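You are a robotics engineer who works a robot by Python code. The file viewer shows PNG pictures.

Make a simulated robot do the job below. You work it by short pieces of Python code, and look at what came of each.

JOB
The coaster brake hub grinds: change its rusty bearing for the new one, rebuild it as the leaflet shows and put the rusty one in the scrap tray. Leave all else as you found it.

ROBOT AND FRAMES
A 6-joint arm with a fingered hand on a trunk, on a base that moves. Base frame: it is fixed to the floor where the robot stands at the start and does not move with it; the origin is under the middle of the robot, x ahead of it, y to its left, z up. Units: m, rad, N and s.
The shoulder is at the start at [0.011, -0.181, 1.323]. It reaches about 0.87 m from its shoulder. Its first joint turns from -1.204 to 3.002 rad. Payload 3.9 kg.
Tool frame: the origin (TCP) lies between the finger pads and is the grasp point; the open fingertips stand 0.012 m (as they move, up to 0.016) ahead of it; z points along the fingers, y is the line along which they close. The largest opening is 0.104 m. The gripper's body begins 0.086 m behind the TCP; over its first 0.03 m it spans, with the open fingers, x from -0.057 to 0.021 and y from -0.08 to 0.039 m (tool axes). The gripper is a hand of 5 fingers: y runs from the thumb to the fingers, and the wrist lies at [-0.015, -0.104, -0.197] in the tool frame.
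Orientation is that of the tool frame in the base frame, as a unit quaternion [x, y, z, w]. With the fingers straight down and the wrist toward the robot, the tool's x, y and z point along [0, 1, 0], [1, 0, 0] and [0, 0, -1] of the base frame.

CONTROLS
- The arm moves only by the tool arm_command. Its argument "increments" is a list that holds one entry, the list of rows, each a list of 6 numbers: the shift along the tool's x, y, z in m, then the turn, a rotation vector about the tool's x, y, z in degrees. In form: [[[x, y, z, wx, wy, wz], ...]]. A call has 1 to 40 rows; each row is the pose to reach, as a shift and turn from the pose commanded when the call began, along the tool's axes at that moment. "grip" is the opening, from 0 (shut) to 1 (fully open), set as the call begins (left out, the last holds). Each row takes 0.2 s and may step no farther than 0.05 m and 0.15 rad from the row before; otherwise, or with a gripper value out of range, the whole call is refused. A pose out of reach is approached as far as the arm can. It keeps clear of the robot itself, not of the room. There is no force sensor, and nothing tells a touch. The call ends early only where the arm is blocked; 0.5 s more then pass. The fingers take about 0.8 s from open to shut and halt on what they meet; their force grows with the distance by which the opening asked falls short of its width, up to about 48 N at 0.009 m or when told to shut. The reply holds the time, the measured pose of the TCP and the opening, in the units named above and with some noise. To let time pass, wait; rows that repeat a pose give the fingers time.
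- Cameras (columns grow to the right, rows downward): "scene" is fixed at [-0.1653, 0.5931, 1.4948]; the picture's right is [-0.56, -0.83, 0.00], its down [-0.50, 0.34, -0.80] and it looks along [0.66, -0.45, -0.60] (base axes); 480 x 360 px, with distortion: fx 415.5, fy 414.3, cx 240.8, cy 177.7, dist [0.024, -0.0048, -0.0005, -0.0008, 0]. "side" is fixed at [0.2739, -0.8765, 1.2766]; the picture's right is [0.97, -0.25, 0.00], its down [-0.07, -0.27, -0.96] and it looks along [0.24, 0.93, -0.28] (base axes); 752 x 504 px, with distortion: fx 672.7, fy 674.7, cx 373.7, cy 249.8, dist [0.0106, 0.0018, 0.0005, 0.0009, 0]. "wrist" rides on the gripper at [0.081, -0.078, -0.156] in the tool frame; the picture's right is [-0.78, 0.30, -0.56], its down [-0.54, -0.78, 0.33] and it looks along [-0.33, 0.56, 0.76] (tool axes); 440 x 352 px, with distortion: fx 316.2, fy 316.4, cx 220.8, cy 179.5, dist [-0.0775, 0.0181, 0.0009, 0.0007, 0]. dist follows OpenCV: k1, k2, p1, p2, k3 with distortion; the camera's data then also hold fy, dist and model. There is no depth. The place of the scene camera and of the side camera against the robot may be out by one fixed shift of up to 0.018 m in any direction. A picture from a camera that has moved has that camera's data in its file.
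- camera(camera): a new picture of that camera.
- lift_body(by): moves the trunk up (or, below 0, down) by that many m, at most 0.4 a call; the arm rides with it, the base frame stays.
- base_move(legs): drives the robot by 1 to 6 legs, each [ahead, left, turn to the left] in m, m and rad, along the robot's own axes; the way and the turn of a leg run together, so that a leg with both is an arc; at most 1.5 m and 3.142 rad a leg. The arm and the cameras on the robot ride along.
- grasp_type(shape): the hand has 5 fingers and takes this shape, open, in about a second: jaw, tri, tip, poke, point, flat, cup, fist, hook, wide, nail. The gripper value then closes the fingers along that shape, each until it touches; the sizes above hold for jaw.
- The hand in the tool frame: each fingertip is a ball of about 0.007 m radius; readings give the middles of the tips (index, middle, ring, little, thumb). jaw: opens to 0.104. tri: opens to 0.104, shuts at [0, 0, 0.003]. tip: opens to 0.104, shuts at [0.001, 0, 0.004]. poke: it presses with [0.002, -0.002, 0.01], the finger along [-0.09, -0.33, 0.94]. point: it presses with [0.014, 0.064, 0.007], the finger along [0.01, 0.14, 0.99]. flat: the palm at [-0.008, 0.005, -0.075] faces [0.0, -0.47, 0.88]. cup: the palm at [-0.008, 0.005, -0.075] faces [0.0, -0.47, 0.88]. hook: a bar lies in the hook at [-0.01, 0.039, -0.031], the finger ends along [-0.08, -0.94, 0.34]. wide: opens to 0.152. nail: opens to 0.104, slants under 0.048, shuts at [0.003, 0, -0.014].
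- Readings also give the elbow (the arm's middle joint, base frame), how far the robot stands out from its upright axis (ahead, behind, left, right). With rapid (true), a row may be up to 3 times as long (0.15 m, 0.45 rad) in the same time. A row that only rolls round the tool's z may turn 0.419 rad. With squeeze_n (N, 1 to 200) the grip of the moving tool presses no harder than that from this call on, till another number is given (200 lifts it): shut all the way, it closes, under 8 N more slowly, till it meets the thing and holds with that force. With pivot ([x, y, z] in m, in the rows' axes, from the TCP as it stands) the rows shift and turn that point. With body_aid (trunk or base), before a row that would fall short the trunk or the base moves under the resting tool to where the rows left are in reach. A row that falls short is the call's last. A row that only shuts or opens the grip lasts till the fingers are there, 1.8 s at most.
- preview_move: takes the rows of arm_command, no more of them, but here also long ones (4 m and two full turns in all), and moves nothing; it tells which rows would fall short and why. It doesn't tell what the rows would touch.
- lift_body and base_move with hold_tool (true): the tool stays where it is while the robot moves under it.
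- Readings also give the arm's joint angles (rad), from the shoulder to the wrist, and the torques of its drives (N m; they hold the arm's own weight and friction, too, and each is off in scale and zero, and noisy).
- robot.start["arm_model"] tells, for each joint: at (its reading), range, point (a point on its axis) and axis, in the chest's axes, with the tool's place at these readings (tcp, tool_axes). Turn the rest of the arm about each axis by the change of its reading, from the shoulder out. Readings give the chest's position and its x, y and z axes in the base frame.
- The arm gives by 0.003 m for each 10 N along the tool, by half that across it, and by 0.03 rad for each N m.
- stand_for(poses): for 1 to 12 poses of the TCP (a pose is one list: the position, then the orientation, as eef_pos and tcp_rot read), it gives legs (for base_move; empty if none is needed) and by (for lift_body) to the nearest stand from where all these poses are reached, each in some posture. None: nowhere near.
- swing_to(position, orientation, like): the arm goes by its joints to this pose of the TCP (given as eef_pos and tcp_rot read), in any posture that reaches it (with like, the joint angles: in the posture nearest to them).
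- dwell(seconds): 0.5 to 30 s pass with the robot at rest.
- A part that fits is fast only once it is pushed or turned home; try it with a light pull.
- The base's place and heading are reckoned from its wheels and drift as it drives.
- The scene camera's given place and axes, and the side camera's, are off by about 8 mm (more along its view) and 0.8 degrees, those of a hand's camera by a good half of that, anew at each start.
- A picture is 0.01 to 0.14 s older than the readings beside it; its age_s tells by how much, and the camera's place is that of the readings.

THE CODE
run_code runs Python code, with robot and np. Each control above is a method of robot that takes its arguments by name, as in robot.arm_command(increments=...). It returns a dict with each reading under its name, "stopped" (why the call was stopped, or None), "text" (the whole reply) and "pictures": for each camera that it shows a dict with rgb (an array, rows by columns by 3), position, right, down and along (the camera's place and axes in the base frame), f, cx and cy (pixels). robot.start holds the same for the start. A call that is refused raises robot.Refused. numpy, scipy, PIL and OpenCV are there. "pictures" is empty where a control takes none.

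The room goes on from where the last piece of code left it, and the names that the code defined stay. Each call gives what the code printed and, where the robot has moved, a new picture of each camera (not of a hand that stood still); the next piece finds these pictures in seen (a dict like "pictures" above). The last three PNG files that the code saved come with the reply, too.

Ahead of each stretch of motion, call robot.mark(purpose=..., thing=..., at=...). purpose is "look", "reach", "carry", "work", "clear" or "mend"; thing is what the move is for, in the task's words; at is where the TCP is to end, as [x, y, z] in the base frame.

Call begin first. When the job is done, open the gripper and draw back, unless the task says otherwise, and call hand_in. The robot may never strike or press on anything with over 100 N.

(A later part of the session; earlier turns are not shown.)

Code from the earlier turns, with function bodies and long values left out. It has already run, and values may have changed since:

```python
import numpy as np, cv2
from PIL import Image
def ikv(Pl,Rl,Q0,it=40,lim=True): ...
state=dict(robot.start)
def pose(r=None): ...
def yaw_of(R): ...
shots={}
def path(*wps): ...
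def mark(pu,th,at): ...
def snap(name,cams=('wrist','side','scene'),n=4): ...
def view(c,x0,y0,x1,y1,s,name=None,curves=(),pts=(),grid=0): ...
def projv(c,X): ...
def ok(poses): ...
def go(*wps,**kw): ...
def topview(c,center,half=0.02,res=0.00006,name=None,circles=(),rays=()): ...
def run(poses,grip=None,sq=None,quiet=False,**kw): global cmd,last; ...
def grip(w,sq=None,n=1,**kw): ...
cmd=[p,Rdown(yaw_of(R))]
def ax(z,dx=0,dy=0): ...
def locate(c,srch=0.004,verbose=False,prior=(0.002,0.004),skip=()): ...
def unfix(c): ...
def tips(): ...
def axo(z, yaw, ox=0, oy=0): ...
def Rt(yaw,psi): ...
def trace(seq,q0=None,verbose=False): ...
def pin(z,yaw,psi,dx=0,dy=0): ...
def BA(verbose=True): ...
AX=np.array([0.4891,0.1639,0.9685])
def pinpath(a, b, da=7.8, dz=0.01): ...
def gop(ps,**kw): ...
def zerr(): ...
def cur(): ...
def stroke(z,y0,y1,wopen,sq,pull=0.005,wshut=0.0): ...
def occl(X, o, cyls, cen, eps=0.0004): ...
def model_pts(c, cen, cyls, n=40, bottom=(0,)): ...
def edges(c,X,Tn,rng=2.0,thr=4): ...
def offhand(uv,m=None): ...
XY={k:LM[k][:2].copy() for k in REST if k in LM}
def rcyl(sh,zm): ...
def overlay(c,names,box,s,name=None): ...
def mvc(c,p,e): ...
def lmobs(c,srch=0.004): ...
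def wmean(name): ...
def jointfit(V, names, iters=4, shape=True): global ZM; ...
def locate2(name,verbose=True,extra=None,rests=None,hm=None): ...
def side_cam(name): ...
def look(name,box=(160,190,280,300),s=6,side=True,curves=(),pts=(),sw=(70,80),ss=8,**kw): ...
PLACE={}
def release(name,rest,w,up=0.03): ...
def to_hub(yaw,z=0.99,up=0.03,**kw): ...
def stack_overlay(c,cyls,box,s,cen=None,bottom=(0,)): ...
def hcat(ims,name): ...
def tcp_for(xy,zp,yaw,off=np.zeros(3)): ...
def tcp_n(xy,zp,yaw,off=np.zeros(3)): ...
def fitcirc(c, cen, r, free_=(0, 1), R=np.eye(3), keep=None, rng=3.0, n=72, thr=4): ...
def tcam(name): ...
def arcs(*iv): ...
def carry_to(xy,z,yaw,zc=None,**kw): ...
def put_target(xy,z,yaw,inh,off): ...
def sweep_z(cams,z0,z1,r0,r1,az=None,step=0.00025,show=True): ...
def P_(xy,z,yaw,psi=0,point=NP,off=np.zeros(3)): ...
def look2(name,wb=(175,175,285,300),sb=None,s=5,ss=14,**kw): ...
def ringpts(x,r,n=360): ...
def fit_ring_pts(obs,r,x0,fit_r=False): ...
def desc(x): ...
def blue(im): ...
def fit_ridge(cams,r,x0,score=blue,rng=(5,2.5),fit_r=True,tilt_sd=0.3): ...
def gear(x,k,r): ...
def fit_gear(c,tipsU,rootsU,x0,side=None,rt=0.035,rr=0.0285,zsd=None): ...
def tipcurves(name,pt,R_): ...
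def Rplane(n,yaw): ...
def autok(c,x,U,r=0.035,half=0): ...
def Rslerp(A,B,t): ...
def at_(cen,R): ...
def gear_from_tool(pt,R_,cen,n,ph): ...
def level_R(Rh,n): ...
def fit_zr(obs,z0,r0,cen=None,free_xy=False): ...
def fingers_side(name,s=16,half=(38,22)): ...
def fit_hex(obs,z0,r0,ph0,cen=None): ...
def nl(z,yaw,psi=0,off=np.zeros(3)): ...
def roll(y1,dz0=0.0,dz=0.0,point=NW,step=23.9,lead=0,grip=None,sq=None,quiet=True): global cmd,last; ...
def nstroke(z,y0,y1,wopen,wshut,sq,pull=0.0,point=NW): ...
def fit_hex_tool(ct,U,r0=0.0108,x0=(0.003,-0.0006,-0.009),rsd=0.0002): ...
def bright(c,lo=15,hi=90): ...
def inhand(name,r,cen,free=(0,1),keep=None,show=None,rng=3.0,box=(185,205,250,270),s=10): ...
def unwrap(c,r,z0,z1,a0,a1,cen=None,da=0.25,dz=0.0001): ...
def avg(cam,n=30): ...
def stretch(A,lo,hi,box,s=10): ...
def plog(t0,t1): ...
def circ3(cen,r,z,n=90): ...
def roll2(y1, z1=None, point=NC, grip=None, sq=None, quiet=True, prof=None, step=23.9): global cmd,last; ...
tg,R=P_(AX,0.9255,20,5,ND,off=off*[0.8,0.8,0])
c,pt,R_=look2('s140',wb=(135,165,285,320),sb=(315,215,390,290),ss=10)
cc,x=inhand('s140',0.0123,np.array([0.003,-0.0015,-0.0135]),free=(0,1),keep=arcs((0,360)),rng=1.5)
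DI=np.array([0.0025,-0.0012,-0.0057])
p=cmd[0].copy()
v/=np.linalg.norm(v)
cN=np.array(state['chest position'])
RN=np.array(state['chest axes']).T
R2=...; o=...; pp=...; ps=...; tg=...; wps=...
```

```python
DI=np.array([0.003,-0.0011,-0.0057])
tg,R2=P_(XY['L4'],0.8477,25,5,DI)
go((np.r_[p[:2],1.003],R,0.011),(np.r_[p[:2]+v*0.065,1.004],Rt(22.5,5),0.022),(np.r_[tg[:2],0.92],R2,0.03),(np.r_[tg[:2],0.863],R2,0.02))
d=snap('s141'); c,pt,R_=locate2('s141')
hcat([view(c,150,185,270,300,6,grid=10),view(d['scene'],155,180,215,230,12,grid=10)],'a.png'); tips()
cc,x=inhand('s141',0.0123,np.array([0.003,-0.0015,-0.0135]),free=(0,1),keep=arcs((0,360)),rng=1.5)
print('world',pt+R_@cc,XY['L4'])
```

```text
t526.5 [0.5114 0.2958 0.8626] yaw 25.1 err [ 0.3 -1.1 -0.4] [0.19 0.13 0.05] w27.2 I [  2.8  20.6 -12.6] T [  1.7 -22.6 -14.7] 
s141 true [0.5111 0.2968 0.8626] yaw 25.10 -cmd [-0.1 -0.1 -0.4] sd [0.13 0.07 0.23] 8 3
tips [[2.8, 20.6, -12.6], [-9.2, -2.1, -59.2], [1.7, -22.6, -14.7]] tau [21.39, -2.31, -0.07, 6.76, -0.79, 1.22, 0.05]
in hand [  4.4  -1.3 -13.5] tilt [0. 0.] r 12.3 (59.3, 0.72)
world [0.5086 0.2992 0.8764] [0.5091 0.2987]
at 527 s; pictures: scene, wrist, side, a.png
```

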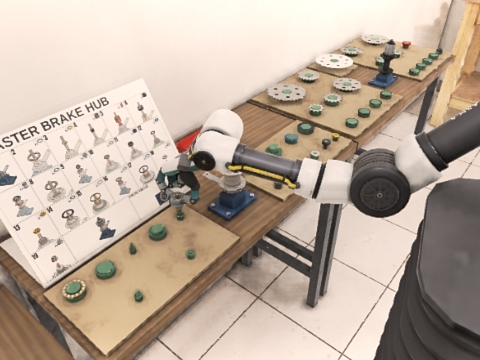

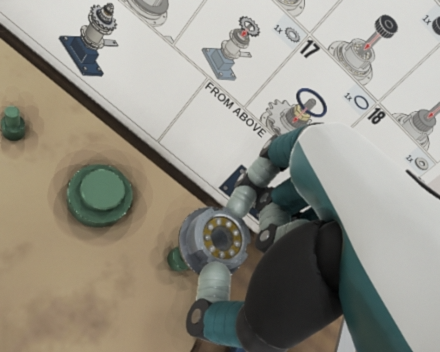

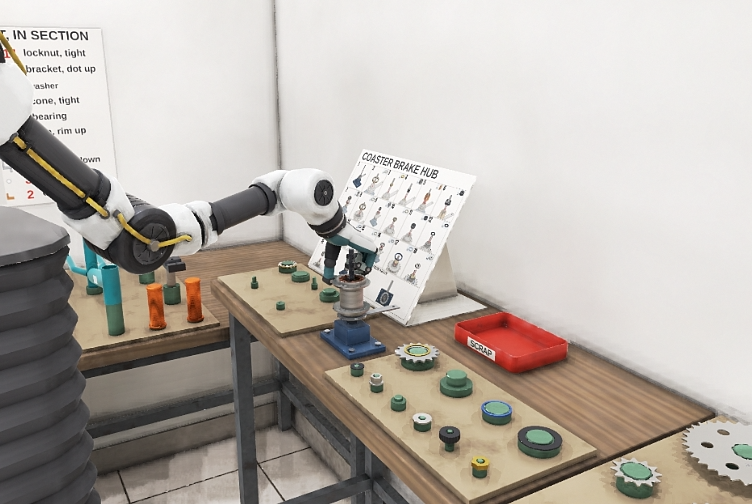

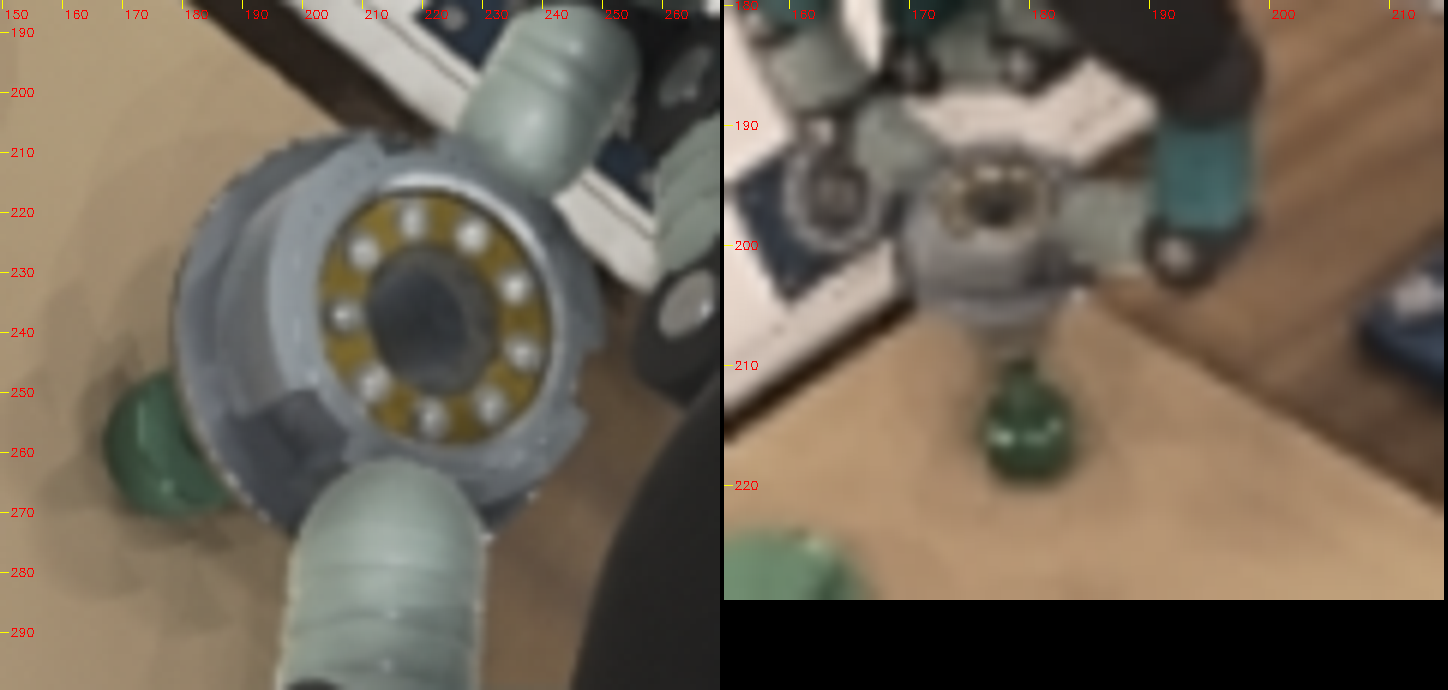

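```python
p=cmd[0].copy()
go((np.r_[p[:2],0.8425],R2,0.005))
d=snap('s142'); c,pt,R_=locate2('s142')
hcat([view(c,150,185,270,300,6,grid=10),view(d['scene'],155,180,215,230,12,grid=10)],'a.png'); tips()
cc,x=inhand('s142',0.0123,np.array([0.003,-0.0015,-0.0135]),free=(0,1),keep=arcs((0,360)),rng=1.5)
```

```text
t528.0 [0.5112 0.2963 0.8434] yaw 25.0 err [ 0.1 -0.6  0.9] [ 0.23 -0.01  0.01] w27.3 I [  2.8  20.6 -12.6] T [  1.7 -22.6 -14.7] 
s142 true [0.5108 0.2969 0.8434] yaw 25.06 -cmd [-0.3  0.   0.9] sd [0.1  0.08 0.25] 7 3
tips [[2.8, 20.6, -12.6], [-9.2, -2.1, -59.2], [1.7, -22.6, -14.7]] tau [21.13, -2.14, -0.03, 5.79, -0.72, 0.9, 0.03]
in hand [  4.9  -1.3 -13.5] tilt [0. 0.] r 12.3 (69.9, 0.62)
at 528 s; pictures: scene, wrist, side, a.png
```

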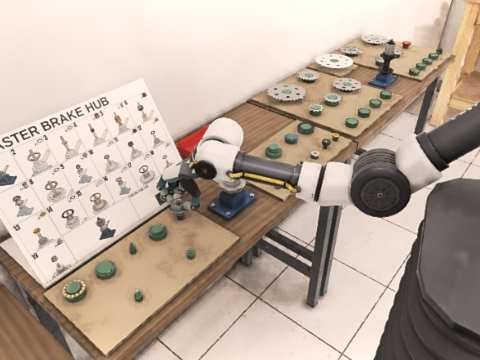

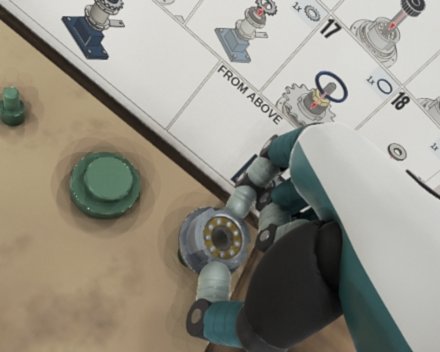

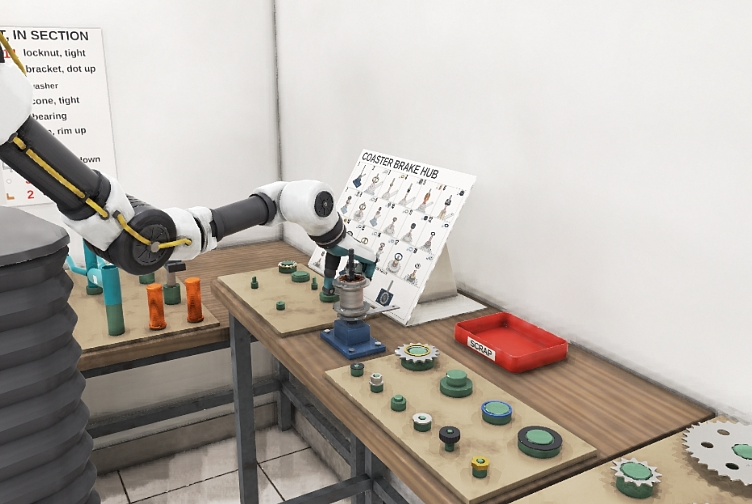

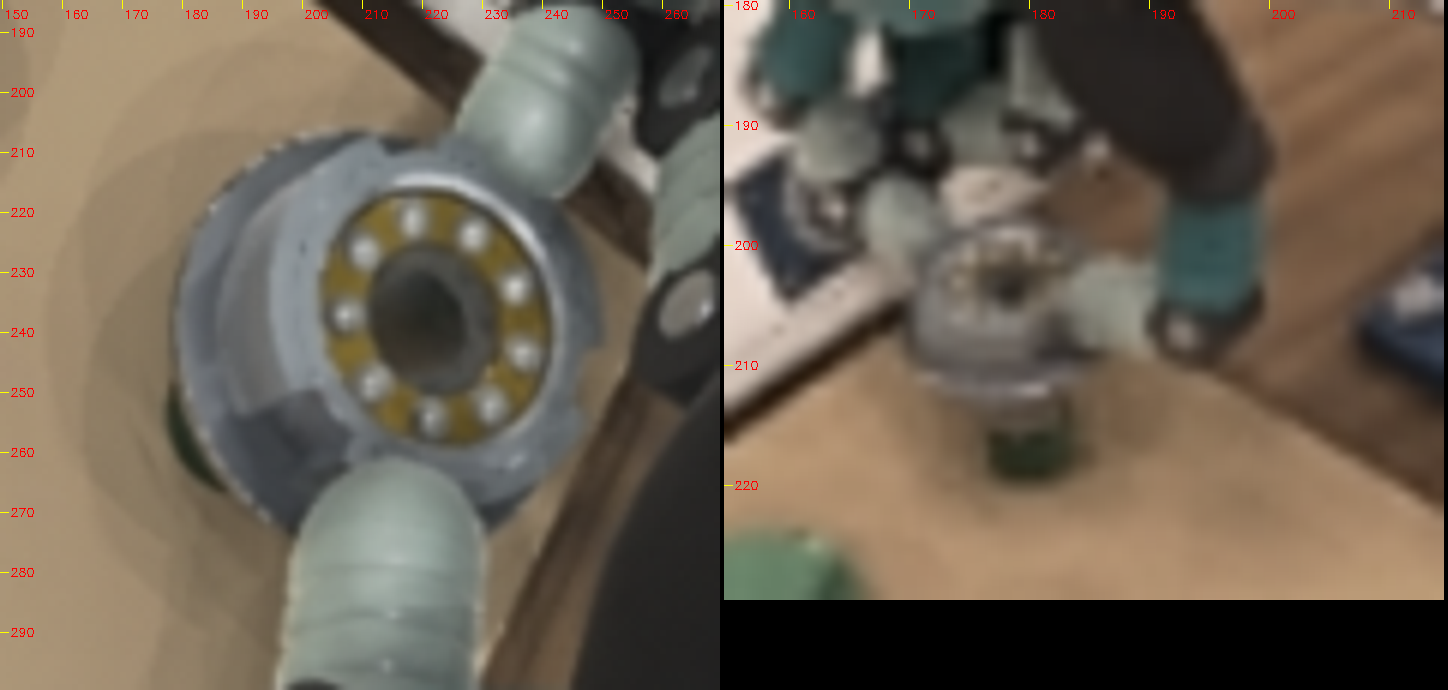

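```python
c0=locate2('s140',verbose=False)[0]
im1=np.array(topview(c0,np.r_[AX[:2],0.921],half=0.032,res=1e-4,circles=(0.00475,0.014,0.020,0.024)))
cd=side_cam('s140'); cd2=side_cam('s142')
Image.fromarray(im1).save('a.png')
hcat([view(k,331,268,372,292,20,curves=[(circ3(AX,0.024,0.921,70),(255,0,0)),(circ3(AX,0.0205,0.921,40),(255,255,0))]) for k in (cd,cd2)],'b.png')
Image.fromarray(view(bright(c0,10,200),135,210,205,305,12,grid=10)).save('c.png')
```

```text
at 528 s; pictures: a.png, b.png, c.png
```

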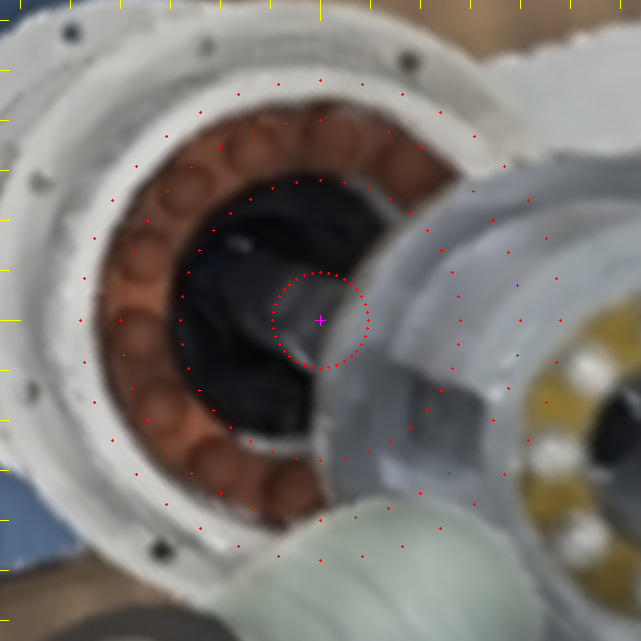

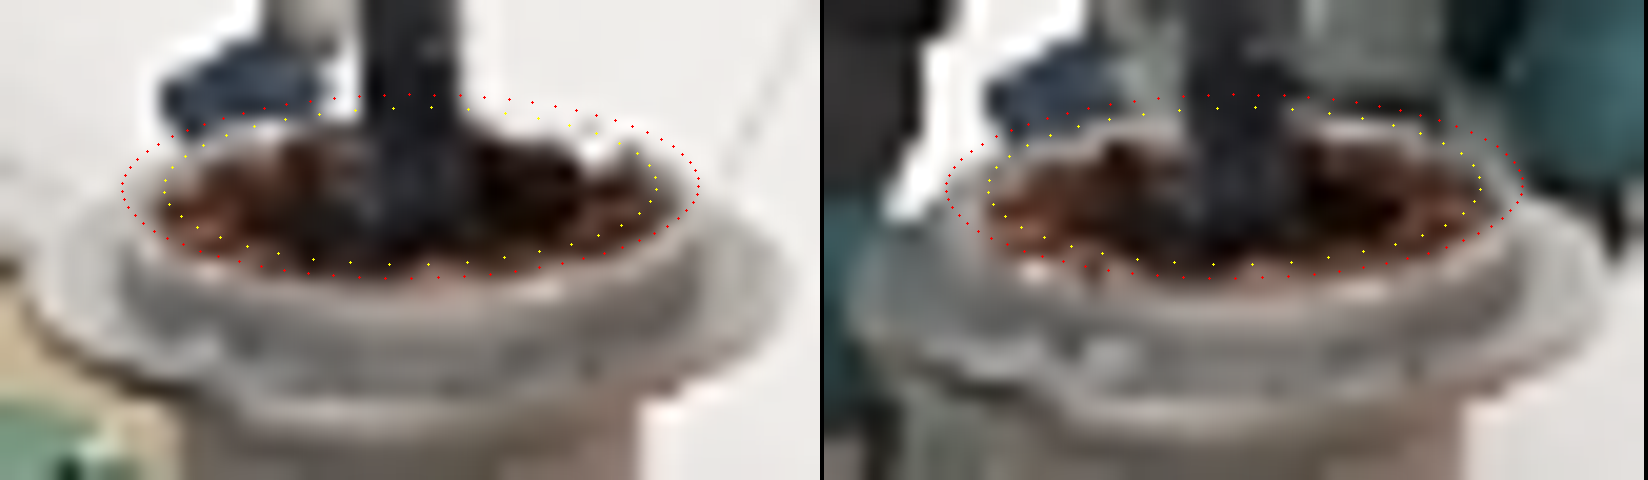

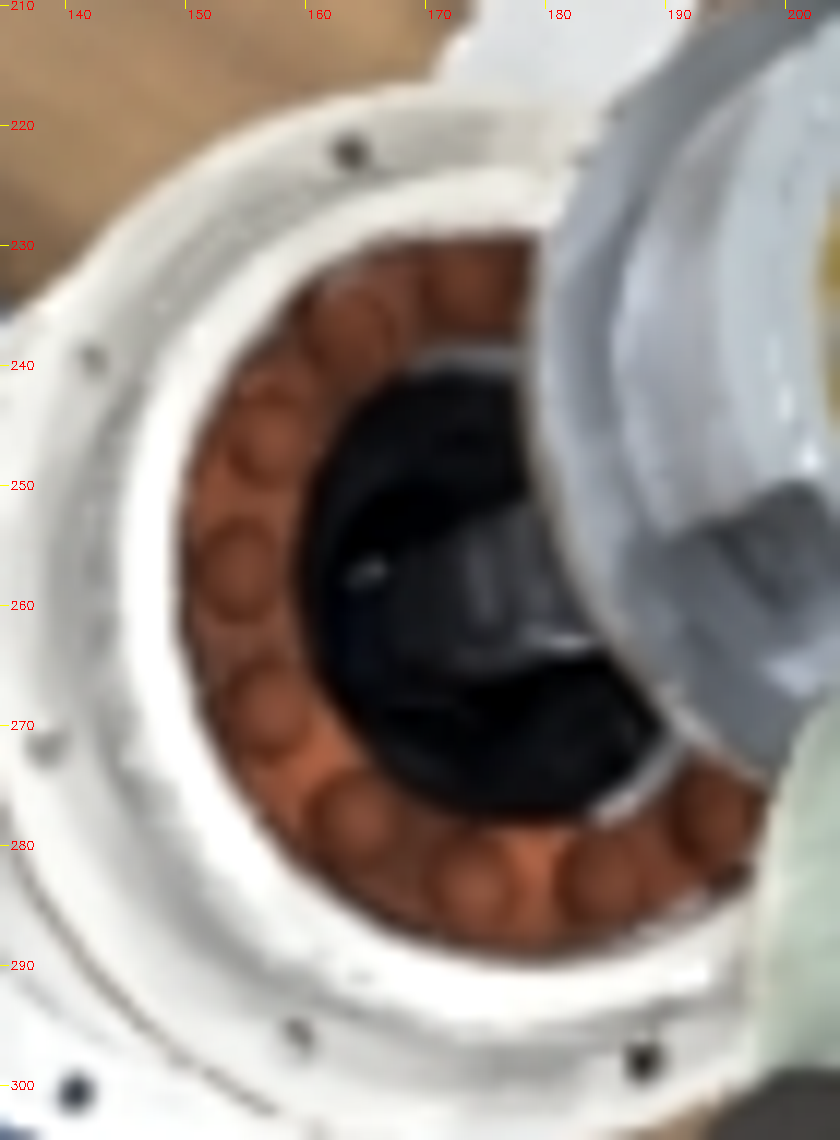

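```python
for n,s_ in shots.items():
    st=s_.get('state')
    if st is None or 'side' not in s_: continue
    ft=np.array(st['fingertips'])*1e3; p_,R_x=pose(st)
    print(n,st['shape'],'w%.0f'%(st['gripper_width']*1e3),'y%.0f'%yaw_of(R_x),'psi%.0f'%np.degrees(np.arccos(np.clip(-R_x[2,2],-1,1))),p_.round(3),end=' | ')
```

```text
s1 jaw w104 y17 psi0 [ 0.614 -0.156  1.075] | s2 jaw w104 y47 psi0 [0.538 0.222 1.075] | s3 jaw w104 y47 psi0 [0.538 0.222 1.036] | s4 tip w42 y30 psi0 [0.483 0.163 1.015] | s5 tip w48 y30 psi0 [0.484 0.163 1.012] | s6 tip w38 y-8 psi0 [0.487 0.164 0.986] | s7 tip w13 y-9 psi0 [0.489 0.164 0.968] | s8 tip w7 y52 psi1 [0.485 0.171 0.965] | s9 tip w41 y51 psi0 [0.488 0.164 0.965] | s10 tri w33 y17 psi0 [0.49  0.164 0.965] | s11 tri w11 y17 psi0 [0.488 0.166 0.966] | s12 tri w5 y37 psi0 [0.492 0.166 0.968] | s13 tri w37 y37 psi0 [0.488 0.164 0.967] | s14 tri w12 y39 psi0 [0.492 0.159 0.965] | s15 tri w9 y39 psi0 [0.492 0.159 0.965] | s16 tri w7 y51 psi0 [0.489 0.159 0.967] | s17 tip w92 y-5 psi55 [0.487 0.16  0.994] | s18 tip w18 y-5 psi55 [0.487 0.163 0.962] | s19 tip w18 y15 psi55 [0.486 0.162 0.963] | s20 tip w16 y60 psi55 [0.492 0.164 0.964] | s21 tip w25 y60 psi55 [0.492 0.163 0.962] | s22 tip w8 y120 psi0 [0.49  0.166 0.967] | s23 tip w8 y120 psi0 [0.489 0.164 0.968] | s24 tip w12 y119 psi0 [0.49  0.164 0.969] | s25 tip w8 y119 psi0 [0.491 0.165 0.969] | s26 tip w14 y119 psi0 [0.491 0.163 0.968] | s27 tip w9 y119 psi0 [0.49  0.164 0.971] | s28 tip w10 y120 psi0 [0.489 0.165 0.973] | s29 tip w10 y70 psi0 [0.486 0.086 0.985] | s30 tip w10 y21 psi0 [ 0.485 -0.019  0.866] | s31 tip w10 y20 psi0 [ 0.483 -0.021  0.833] | s32 tip w34 y20 psi0 [0.488 0.165 0.984] | s33 tip w18 y20 psi0 [0.489 0.163 0.957] | s34 tip w18 y21 psi0 [0.49  0.162 0.962]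 | s35 nail w34 y20 psi0 [0.488 0.165 0.985] | s36 nail w34 y21 psi0 [0.49  0.161 0.942] | s37 nail w19 y20 psi0 [0.489 0.162 0.944] | s38 nail w17 y20 psi0 [0.491 0.162 0.951] | s39 nail w18 y20 psi0 [ 0.516 -0.136  0.835] | s40 nail w18 y21 psi0 [ 0.516 -0.136  0.814] | s41 nail w34 y21 psi0 [ 0.516 -0.136  0.814] | s42 nail w47 y20 psi0 [0.489 0.165 0.975] | s43 nail w47 y20 psi6 [0.491 0.161 0.924] | s44 nail w35 y20 psi6 [0.489 0.161 0.924] | s45 nail w25 y20 psi6 [0.491 0.163 0.932] | s46 nail w46 y-5 psi6 [0.49  0.164 0.931] | s47 nail w34 y-5 psi6 [0.491 0.16  0.922] | s48 nail w27 y-5 psi6 [0.49  0.162 0.93 ] | s49 tip w99 y20 psi0 [0.489 0.164 0.984] | s50 tip w52 y19 psi6 [0.489 0.161 0.925] | s51 tip w58 y19 psi6 [0.489 0.161 0.927] | s52 tip w44 y19 psi6 [0.488 0.162 0.935] | s53 tip w57 y19 psi6 [0.489 0.163 0.936] | s54 tip w65 y19 psi6 [0.489 0.163 0.936] | s55 tip w87 y19 psi6 [0.489 0.163 0.937] | s56 nail w47 y27 psi37 [0.497 0.146 0.954] | s57 nail w47 y27 psi37 [0.492 0.162 0.936] | s58 nail w34 y27 psi37 [0.492 0.158 0.937] | s59 nail w34 y20 psi0 [0.49  0.164 0.98 ] | s60 nail w34 y21 psi0 [ 0.619 -0.137  0.839] | s61 nail w34 y20 psi0 [ 0.62  -0.14   0.817] | s62 nail w88 y15 psi17 [0.491 0.159 0.99 ] | s63 tip w89 y18 psi18 [0.49  0.16  0.936] | s64 tip w79 y18 psi19 [0.489 0.16  0.938] | s65 tip w51 y18 psi0 [0.485 0.162 0.988] | s66 tip w51 y18 psi0 [0.485 0.162 0.988] | s67 tip w77 y65 psi15 [0.492 0.164 0.934] | s68 tip w50 y65 psi15 [0.492 0.163 0.935] | s69 tip w64 y65 psi15 [0.491 0.163 0.934] | s70 tip w64 y65 psi15 [0.486 0.166 0.939] | s71 tri w97 y65 psi40 [0.518 0.157 0.97 ] | s72 tri w76 y65 psi38 [0.495 0.161 0.946] | s73 tri w62 y65 psi38 [0.496 0.161 0.946] | s74 tri w63 y64 psi25 [0.492 0.164 0.958] | s75 tri w63 y64 psi25 [0.492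 0.164 0.958] | s76 tri w61 y62 psi18 [0.488 0.162 0.963] | s77 tri w62 y61 psi27 [0.567 0.046 0.846] | s78 tri w62 y61 psi34 [0.566 0.044 0.83 ] | s79 nail w63 y25 psi8 [0.489 0.164 0.957] | s80 nail w56 y25 psi8 [0.49  0.164 0.957] | s81 nail w51 y25 psi8 [0.49  0.163 0.927] | s82 tip w34 y-4 psi55 [0.488 0.162 0.952] | s83 tip w11 y26 psi56 [0.486 0.17  0.955] | s84 tip w34 y25 psi55 [0.491 0.162 0.95 ] | s85 nail w28 y-5 psi0 [0.49  0.161 0.94 ] | s86 nail w12 y24 psi0 [0.492 0.162 0.943] | s87 nail w14 y118 psi0 [0.491 0.165 0.944] | s88 nail w12 y118 psi0 [0.493 0.166 0.947] | s89 nail w13 y118 psi0 [0.491 0.167 0.949] | s90 nail w13 y118 psi0 [0.491 0.167 0.954] | s91 nail w12 y20 psi0 [ 0.55  -0.251  0.834] | s92 nail w12 y20 psi0 [ 0.547 -0.251  0.825] | s93 nail w12 y20 psi0 [ 0.548 -0.251  0.819] | s94 nail w19 y20 psi3 [0.492 0.164 0.953] | s95 nail w19 y20 psi3 [0.492 0.16  0.938] | s96 nail w14 y20 psi3 [0.491 0.16  0.944] | s97 nail w14 y21 psi1 [0.469 0.031 0.828] | s98 nail w15 y20 psi0 [0.469 0.032 0.814] | s99 tip w33 y-15 psi55 [0.489 0.162 0.941] | s100 tip w21 y-15 psi55 [0.49  0.161 0.943] | s101 tip w20 y21 psi55 [0.489 0.164 0.944] | s102 tri w35 y-6 psi0 [0.488 0.163 0.944] | s103 tri w19 y119 psi1 [0.485 0.163 0.945] | s104 tri w39 y119 psi0 [0.488 0.165 0.947] | s105 tri w22 y105 psi1 [0.49  0.163 0.943] | s106 tri w22 y113 psi0 [0.488 0.163 0.943] | s107 tip w33 y-21 psi62 [0.488 0.16  0.943] | s108 tip w17 y39 psi62 [0.486 0.168 0.94 ] | s109 tip w24 y38 psi62 [0.492 0.162 0.941] | s110 tip w23 y45 psi62 [0.492 0.162 0.941] | s111 tip w21 y45 psi62 [0.492 0.162 0.941] | s112 tip w22 y53 psi62 [0.493 0.162 0.941] | s113 tip w20 y53 psi62 [0.491 0.162 0.946] | s114 nail w29 y-1 psi0 [0.49  0.16  0.933] | s115 nail w20 y-1 psi0 [0.49  0.16  0.934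] | s116 nail w19 y6 psi0 [0.49  0.16  0.935] | s117 nail w19 y6 psi0 [0.49  0.16  0.935] | s118 nail w19 y53 psi0 [0.494 0.16  0.936] | s119 nail w30 y-2 psi0 [0.49  0.161 0.933] | s120 nail w19 y118 psi0 [0.492 0.166 0.939] | s121 nail w17 y118 psi0 [0.492 0.166 0.944] | s122 nail w20 y-2 psi0 [0.489 0.16  0.935] | s123 nail w18 y70 psi0 [0.492 0.164 0.944] | s124 nail w18 y20 psi0 [ 0.533 -0.195  0.842] | s125 nail w18 y20 psi0 [ 0.532 -0.196  0.826] | s126 nail w46 y20 psi5 [0.49  0.162 0.936] | s127 nail w45 y20 psi5 [0.491 0.16  0.919] | s128 nail w36 y20 psi5 [0.49  0.162 0.918] | s129 nail w34 y20 psi5 [0.49  0.159 0.936] | s130 nail w35 y20 psi5 [0.57  0.043 0.836] | s131 nail w35 y20 psi5 [0.571 0.045 0.823] | s132 nail w54 y20 psi6 [0.491 0.163 0.932] | s133 nail w50 y20 psi6 [0.49  0.163 0.916] | s134 nail w46 y20 psi6 [0.49  0.162 0.934] | s135 nail w43 y20 psi6 [ 0.639 -0.215  0.828] | s136 nail w44 y20 psi6 [ 0.64  -0.217  0.818] | s137 nail w44 y20 psi6 [ 0.64  -0.217  0.818] | s138 nail w41 y20 psi5 [0.491 0.162 0.932] | s139 nail w27 y20 psi5 [0.491 0.162 0.929] | s140 nail w27 y20 psi5 [0.49  0.162 0.972] | s141 nail w27 y25 psi5 [0.511 0.297 0.862] | s142 nail w27 y25 psi5 [0.511 0.297 0.842] |
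at 528 s; pictures: none, as the robot has not moved
```

```python
ims=[]
for n in ['s114','s119','s6','s102','s62','s79','s80','s132']:
    s_=shots[n]; st=s_['state']; p_,R_x=pose(st); cd=side_cam(n)
    try: _,p_,R_x=locate2(n,verbose=False)
    except Exception as e: pass
    T=p_+np.array(st['fingertips'])[[0,4]]@R_x.T
    row=[]
    for t in T[::-1]:
        u=projv(cd,t).round().astype(int)
        row.append(view(cd,u[0]-12,u[1]-10,u[0]+12,u[1]+10,15,pts=[t]))
    im=np.hstack(row); cv2.putText(im,n+' '+st['shape']+' w%.0f'%(st['gripper_width']*1e3),(5,15),0,0.5,(255,0,0),1); ims.append(im)
Image.fromarray(np.vstack([np.hstack(ims[i:i+2]) for i in range(0,8,2)])).save('a.png')
```

```text
at 528 s; pictures: a.png
```

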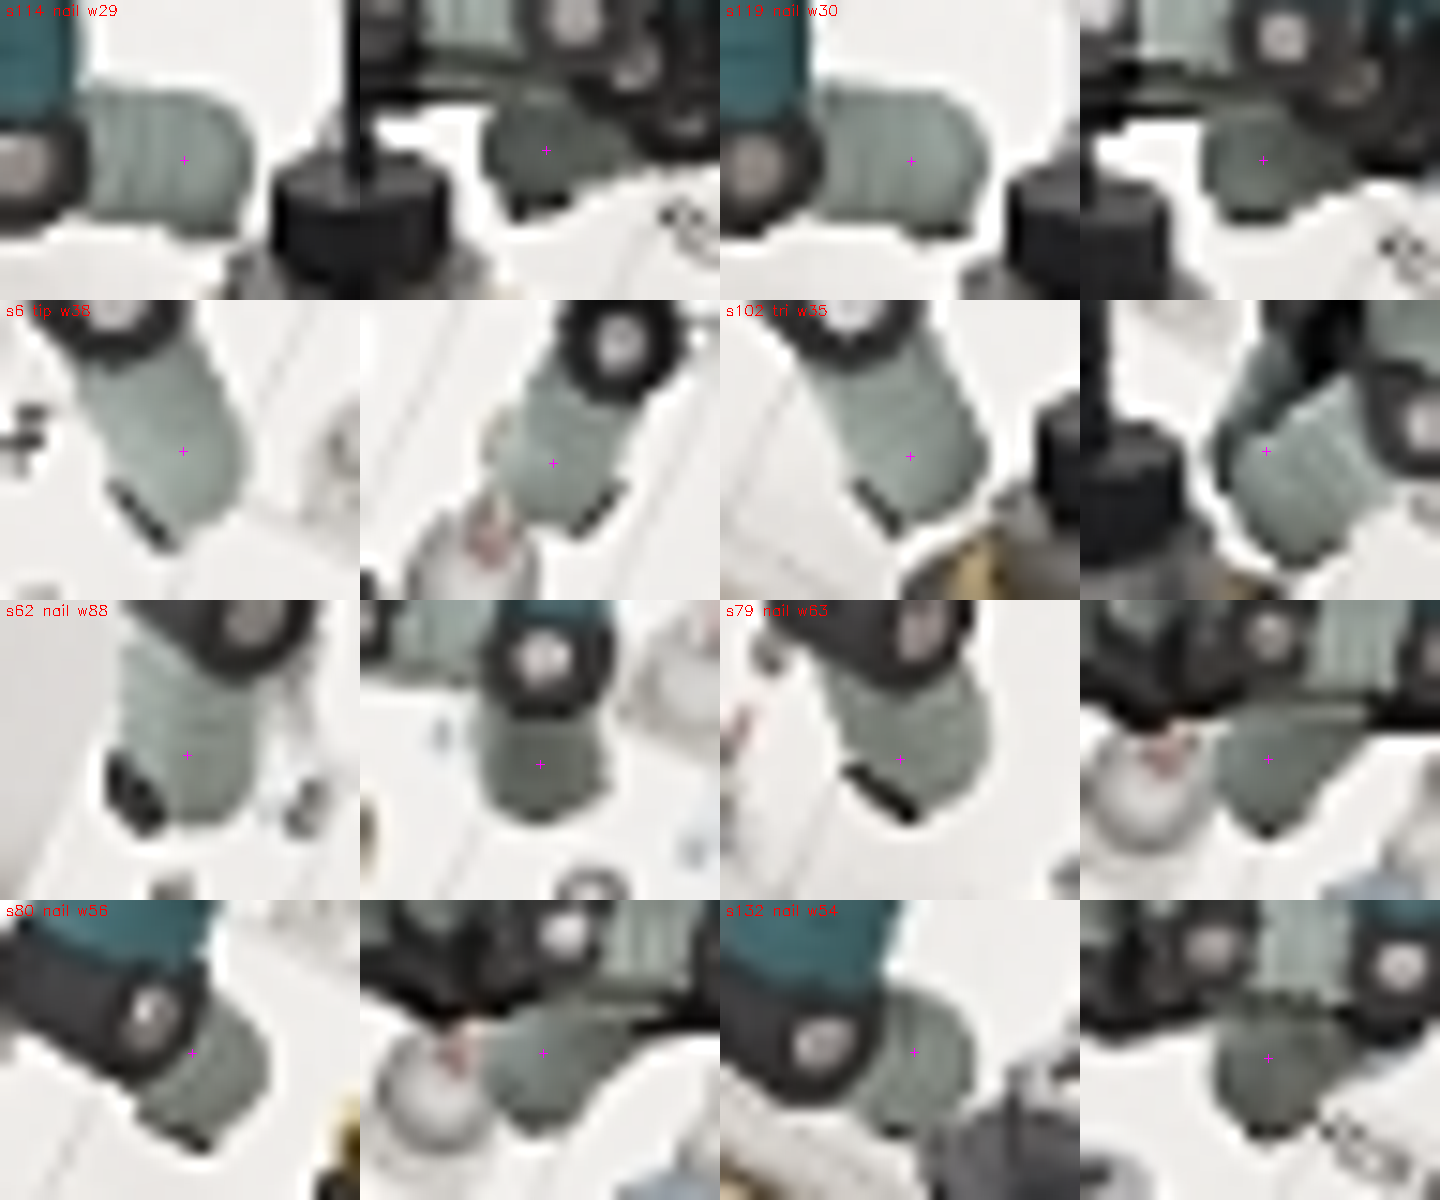

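```python
p=cmd[0].copy(); go((p-[0,0,0.0014],R2),quiet=True)
release('driver','L4',0.043); PLACE['driver']['true']=np.array([0.5108,0.2969,0.842]); PLACE['driver']['R']=R2.copy()
NB=np.array([0.002,-0.0005,-0.0057])
tg,R=P_(AX,0.9187,20,5,NB)
mark('reach','rusty bearing',tg)
p=cmd[0].copy(); v=p[:2]-AX[:2]; v/=np.linalg.norm(v)
go((p+[0,0,0.03],R2,0.015),(np.r_[AX[:2]+v*0.105,0.972],R2,0.04),(tg+[0,0,0.066],R,0.03),(tg+[0,0,0.016],R,0.017),grip=0.043,sq=200)
d=snap('s143',n=8); c,pt,R_=locate2('s143'); tips()
hcat([view(c,155,175,275,310,6,grid=10),view(side_cam('s143'),315,238,390,295,11,grid=10)],'a.png')
Image.fromarray(view(d['scene'],155,180,215,230,12,grid=10)).save('b.png')
```

```text
t529.8 [0.5105 0.2971 0.84  ] yaw 25.1 err [-0.6  0.2 -1.1] [0.22 0.14 0.12] w42.9 I [  1.4  29.4 -12.7] T [  1.  -30.1 -15. ] 
t532.7 [0.4893 0.163  0.9284] yaw 20.3 err [-0.8  0.3 -0.4] [0.29 0.07 0.26] w42.7 I [  1.4  29.4 -12.7] T [  1.  -30.1 -15. ] 
s143 true [0.4899 0.1631 0.9287] yaw 20.28 -cmd [-0.2  0.4 -0.1] sd [0.2  0.17 0.27] 14 1
tips [[1.4, 29.4, -12.7], [-8.8, -3.9, -47.3], [1.0, -30.1, -15.0]] tau [16.66, 0.05, -0.06, 5.88, -0.67, 1.02, 0.03]
at 533 s; pictures: scene, wrist, side, a.png, b.png
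```

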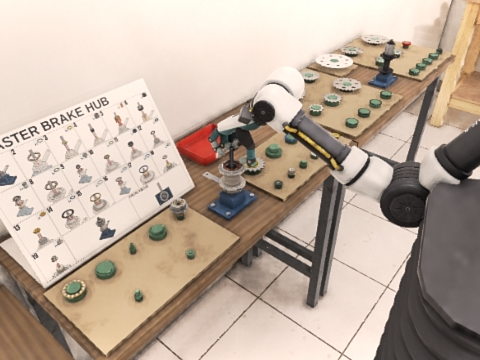

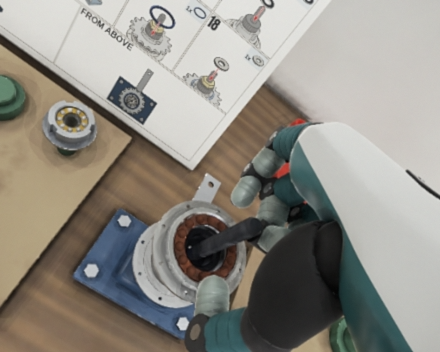

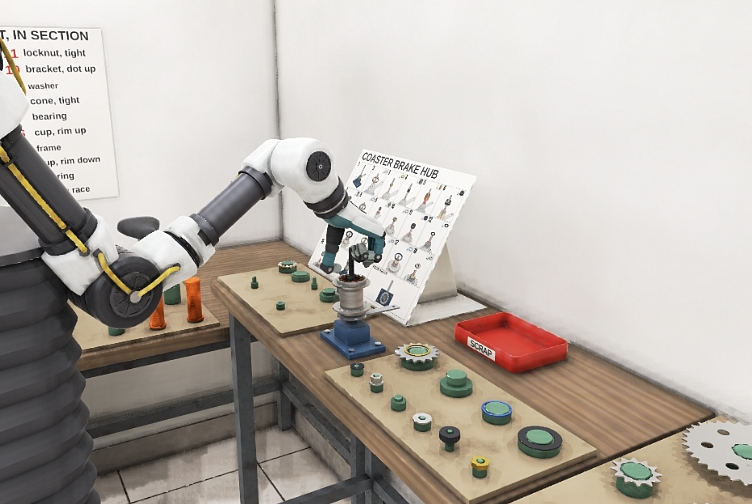

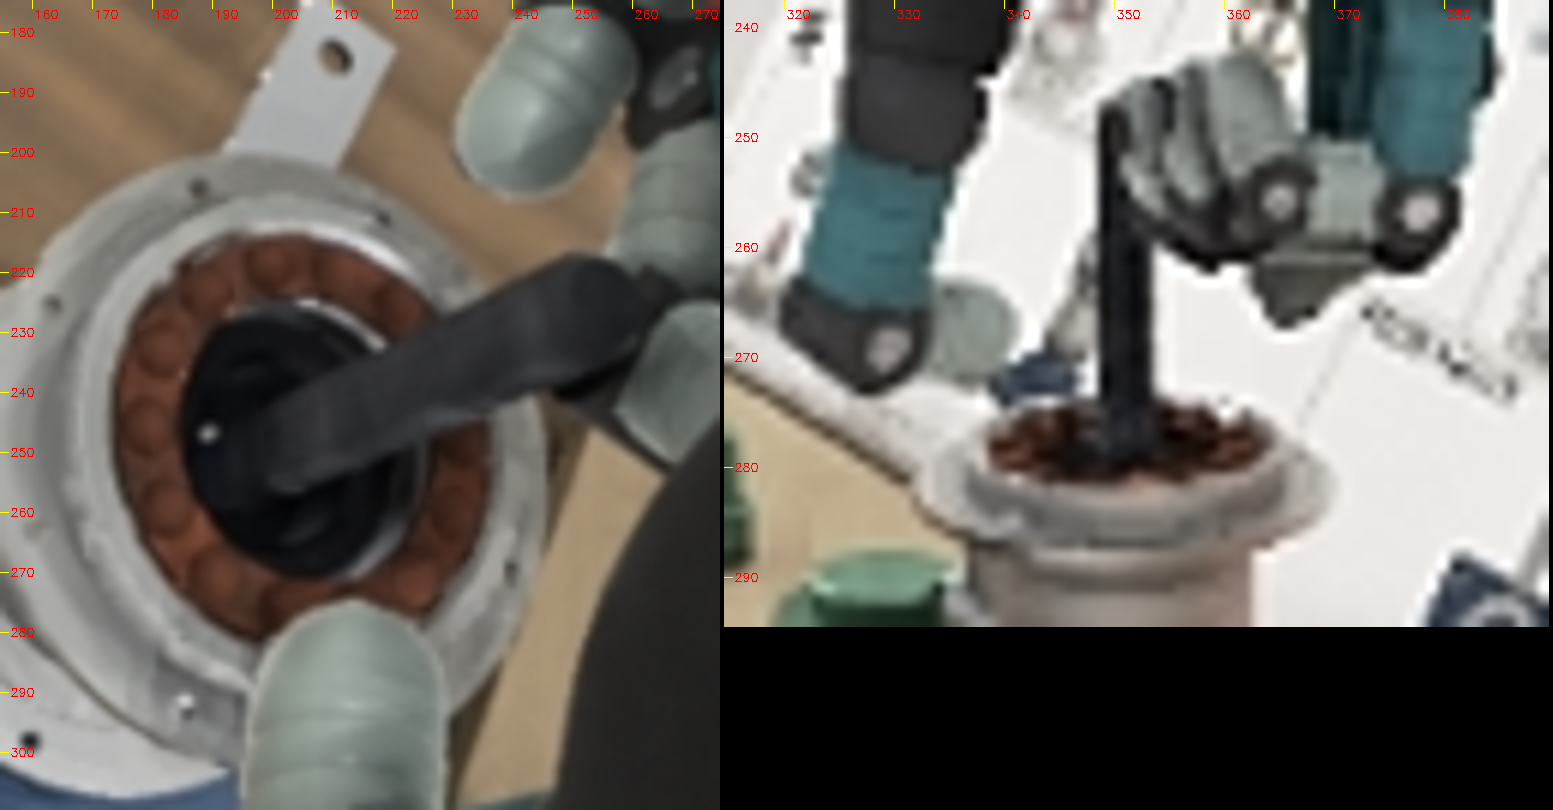

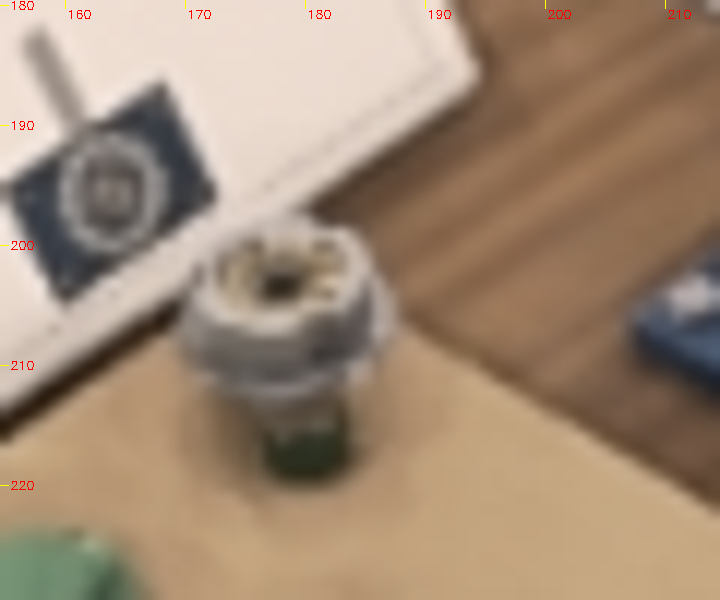

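```python
A=avg('wrist',30); cA=dict(c); cA['rgb']=np.clip(A+.5,0,255).astype(np.uint8)
im=np.array(topview(bright(cA,15,190),np.r_[AX[:2],0.9187],half=0.03,res=5e-5,circles=(0.0143,0.018,0.0217,0.0243)))
Image.fromarray(im).save('a.png')
Image.fromarray(view(bright(cA,15,170),160,200,250,295,13,grid=10)).save('b.png')
B=avg('side',30); cB=side_cam('s143'); cB['rgb']=np.clip(B+.5,0,255).astype(np.uint8)
Image.fromarray(view(cB,331,268,372,292,30,grid=5,curves=[(circ3(AX,0.0243,0.9187,70),(255,0,0)),(circ3(AX,0.0217,0.9187,70),(255,255,0))])).save('c.png')
```

```text
at 533 s; pictures: a.png, b.png, c.png
```

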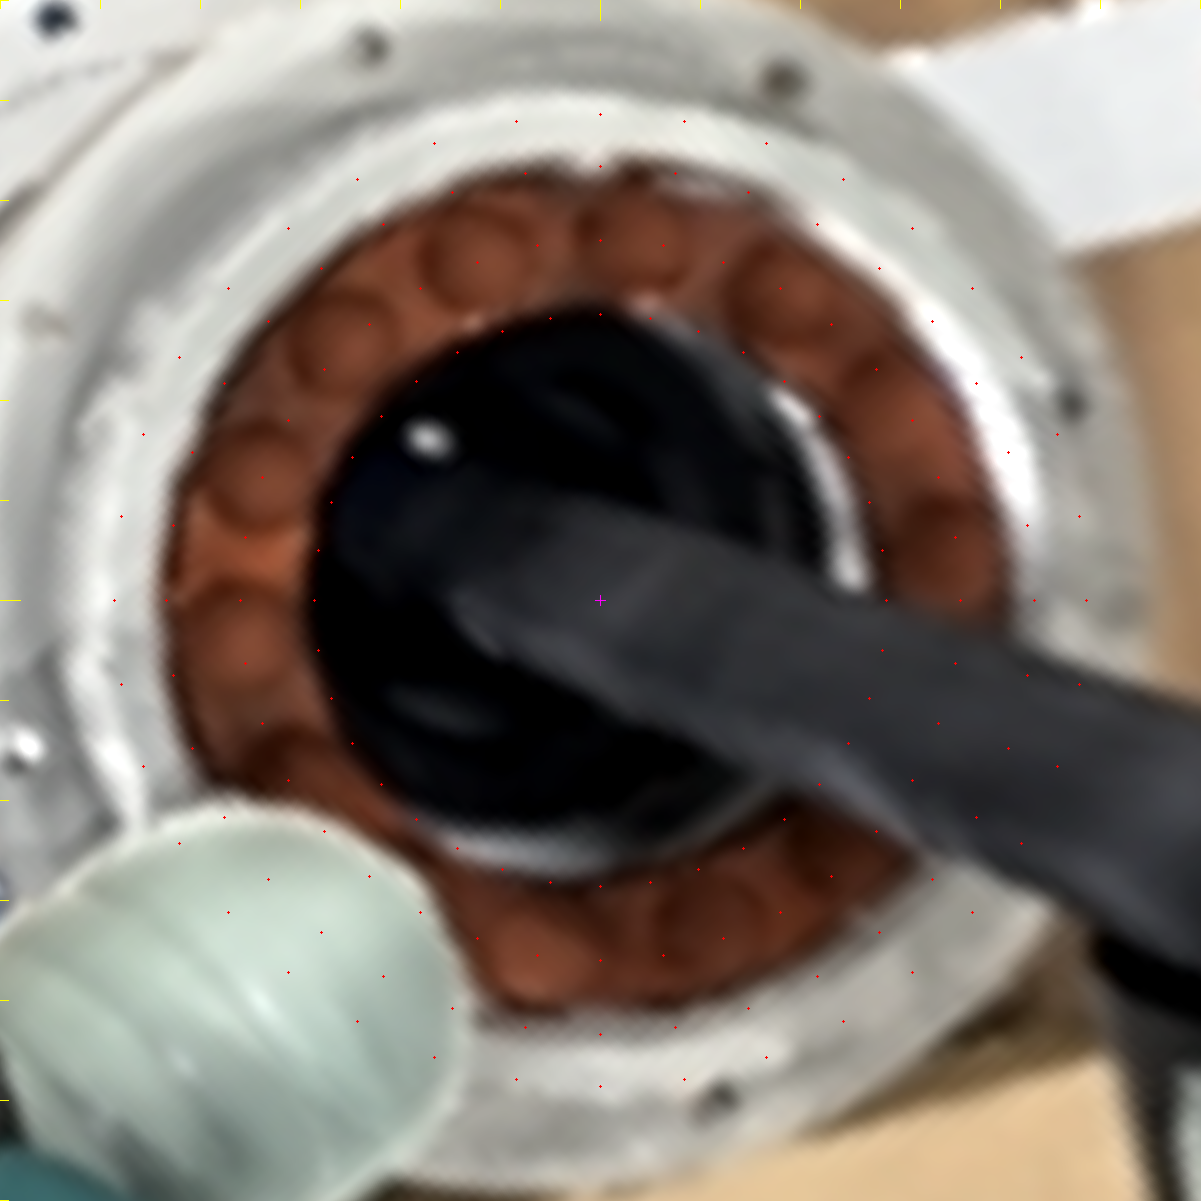

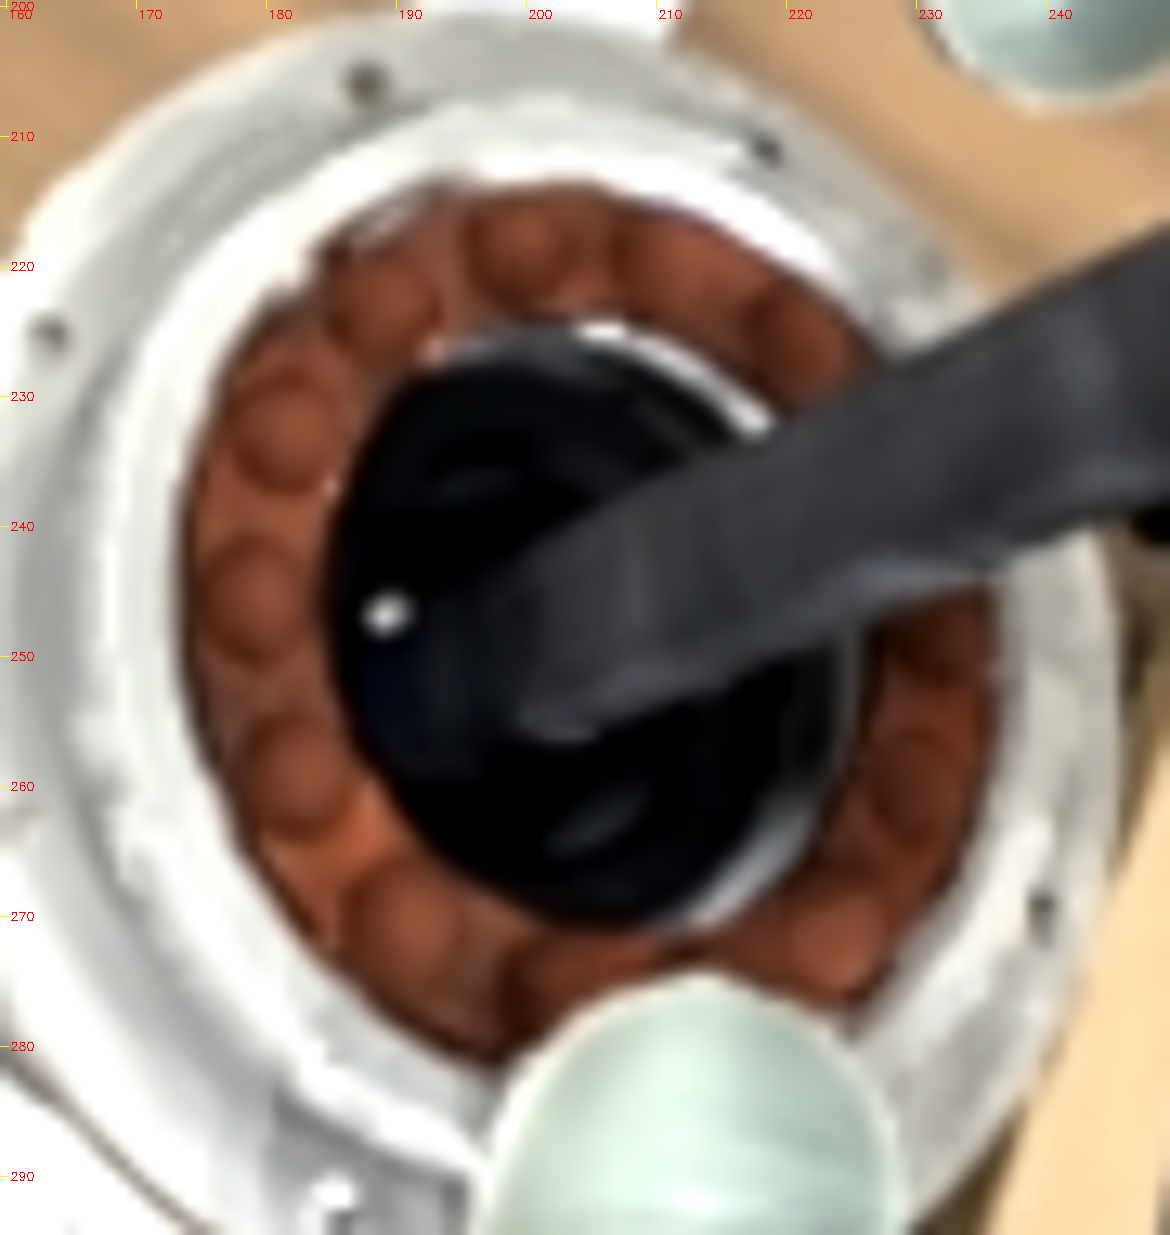

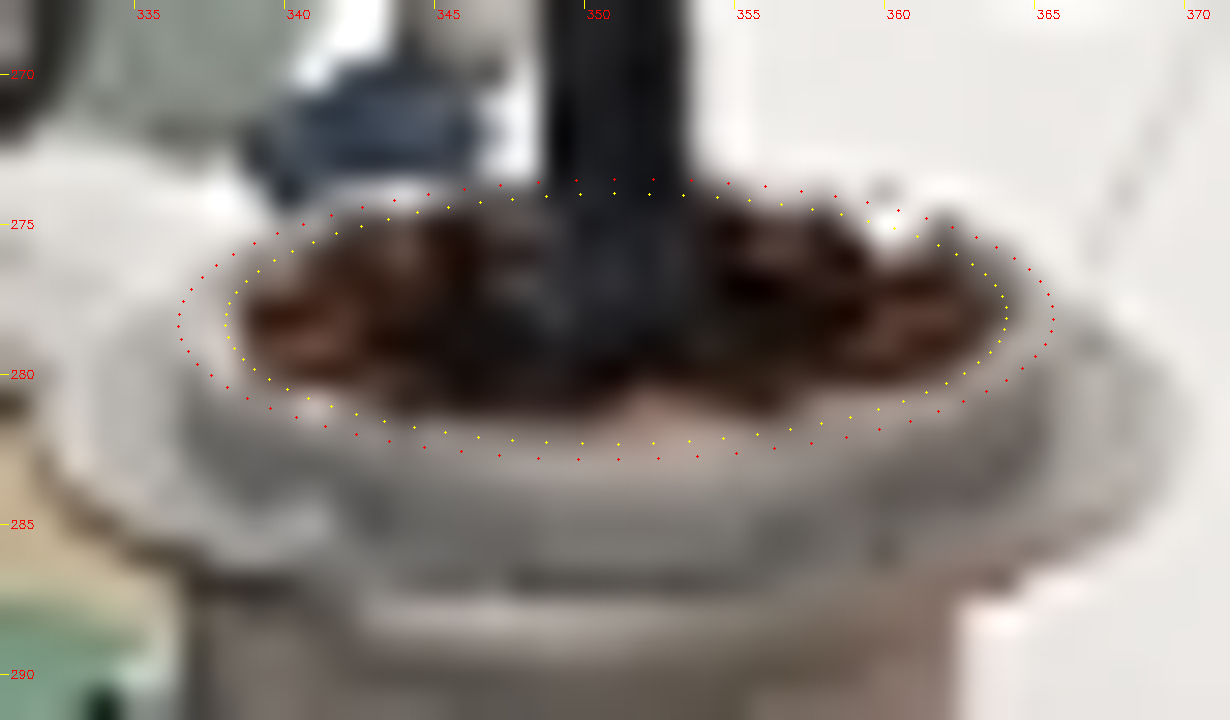

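```python
off=pt-cmd[0]
tg,R=P_(AX,0.9172,20,4,NB,off=off*[1,1,0])
go((tg,R,0.006),grip=0.041,sq=200)
c,pt,R_=look2('s144',wb=(155,165,285,320),sb=(315,245,390,297),ss=12); tips()
```

```text
t533.6 [0.4898 0.1627 0.9125] yaw 20.2 err [-0.5  0.6  1.1] [0.24 0.01 0.23] w42.0 I [  1.   28.2 -13.2] T [  0.6 -28.6 -15.2] 
s144 true [0.4897 0.1629 0.9129] yaw 20.23 -cmd [-0.6  0.7  1.5] sd [0.2  0.16 0.3 ] 13 1
tips [[1.0, 28.2, -13.2], [-8.8, -3.9, -47.3], [0.6, -28.6, -15.2]] tau [15.19, 0.4, -0.2, 4.64, -0.59, 0.71, -0.01]
at 534 s; pictures: scene, wrist, side, s144.png
```

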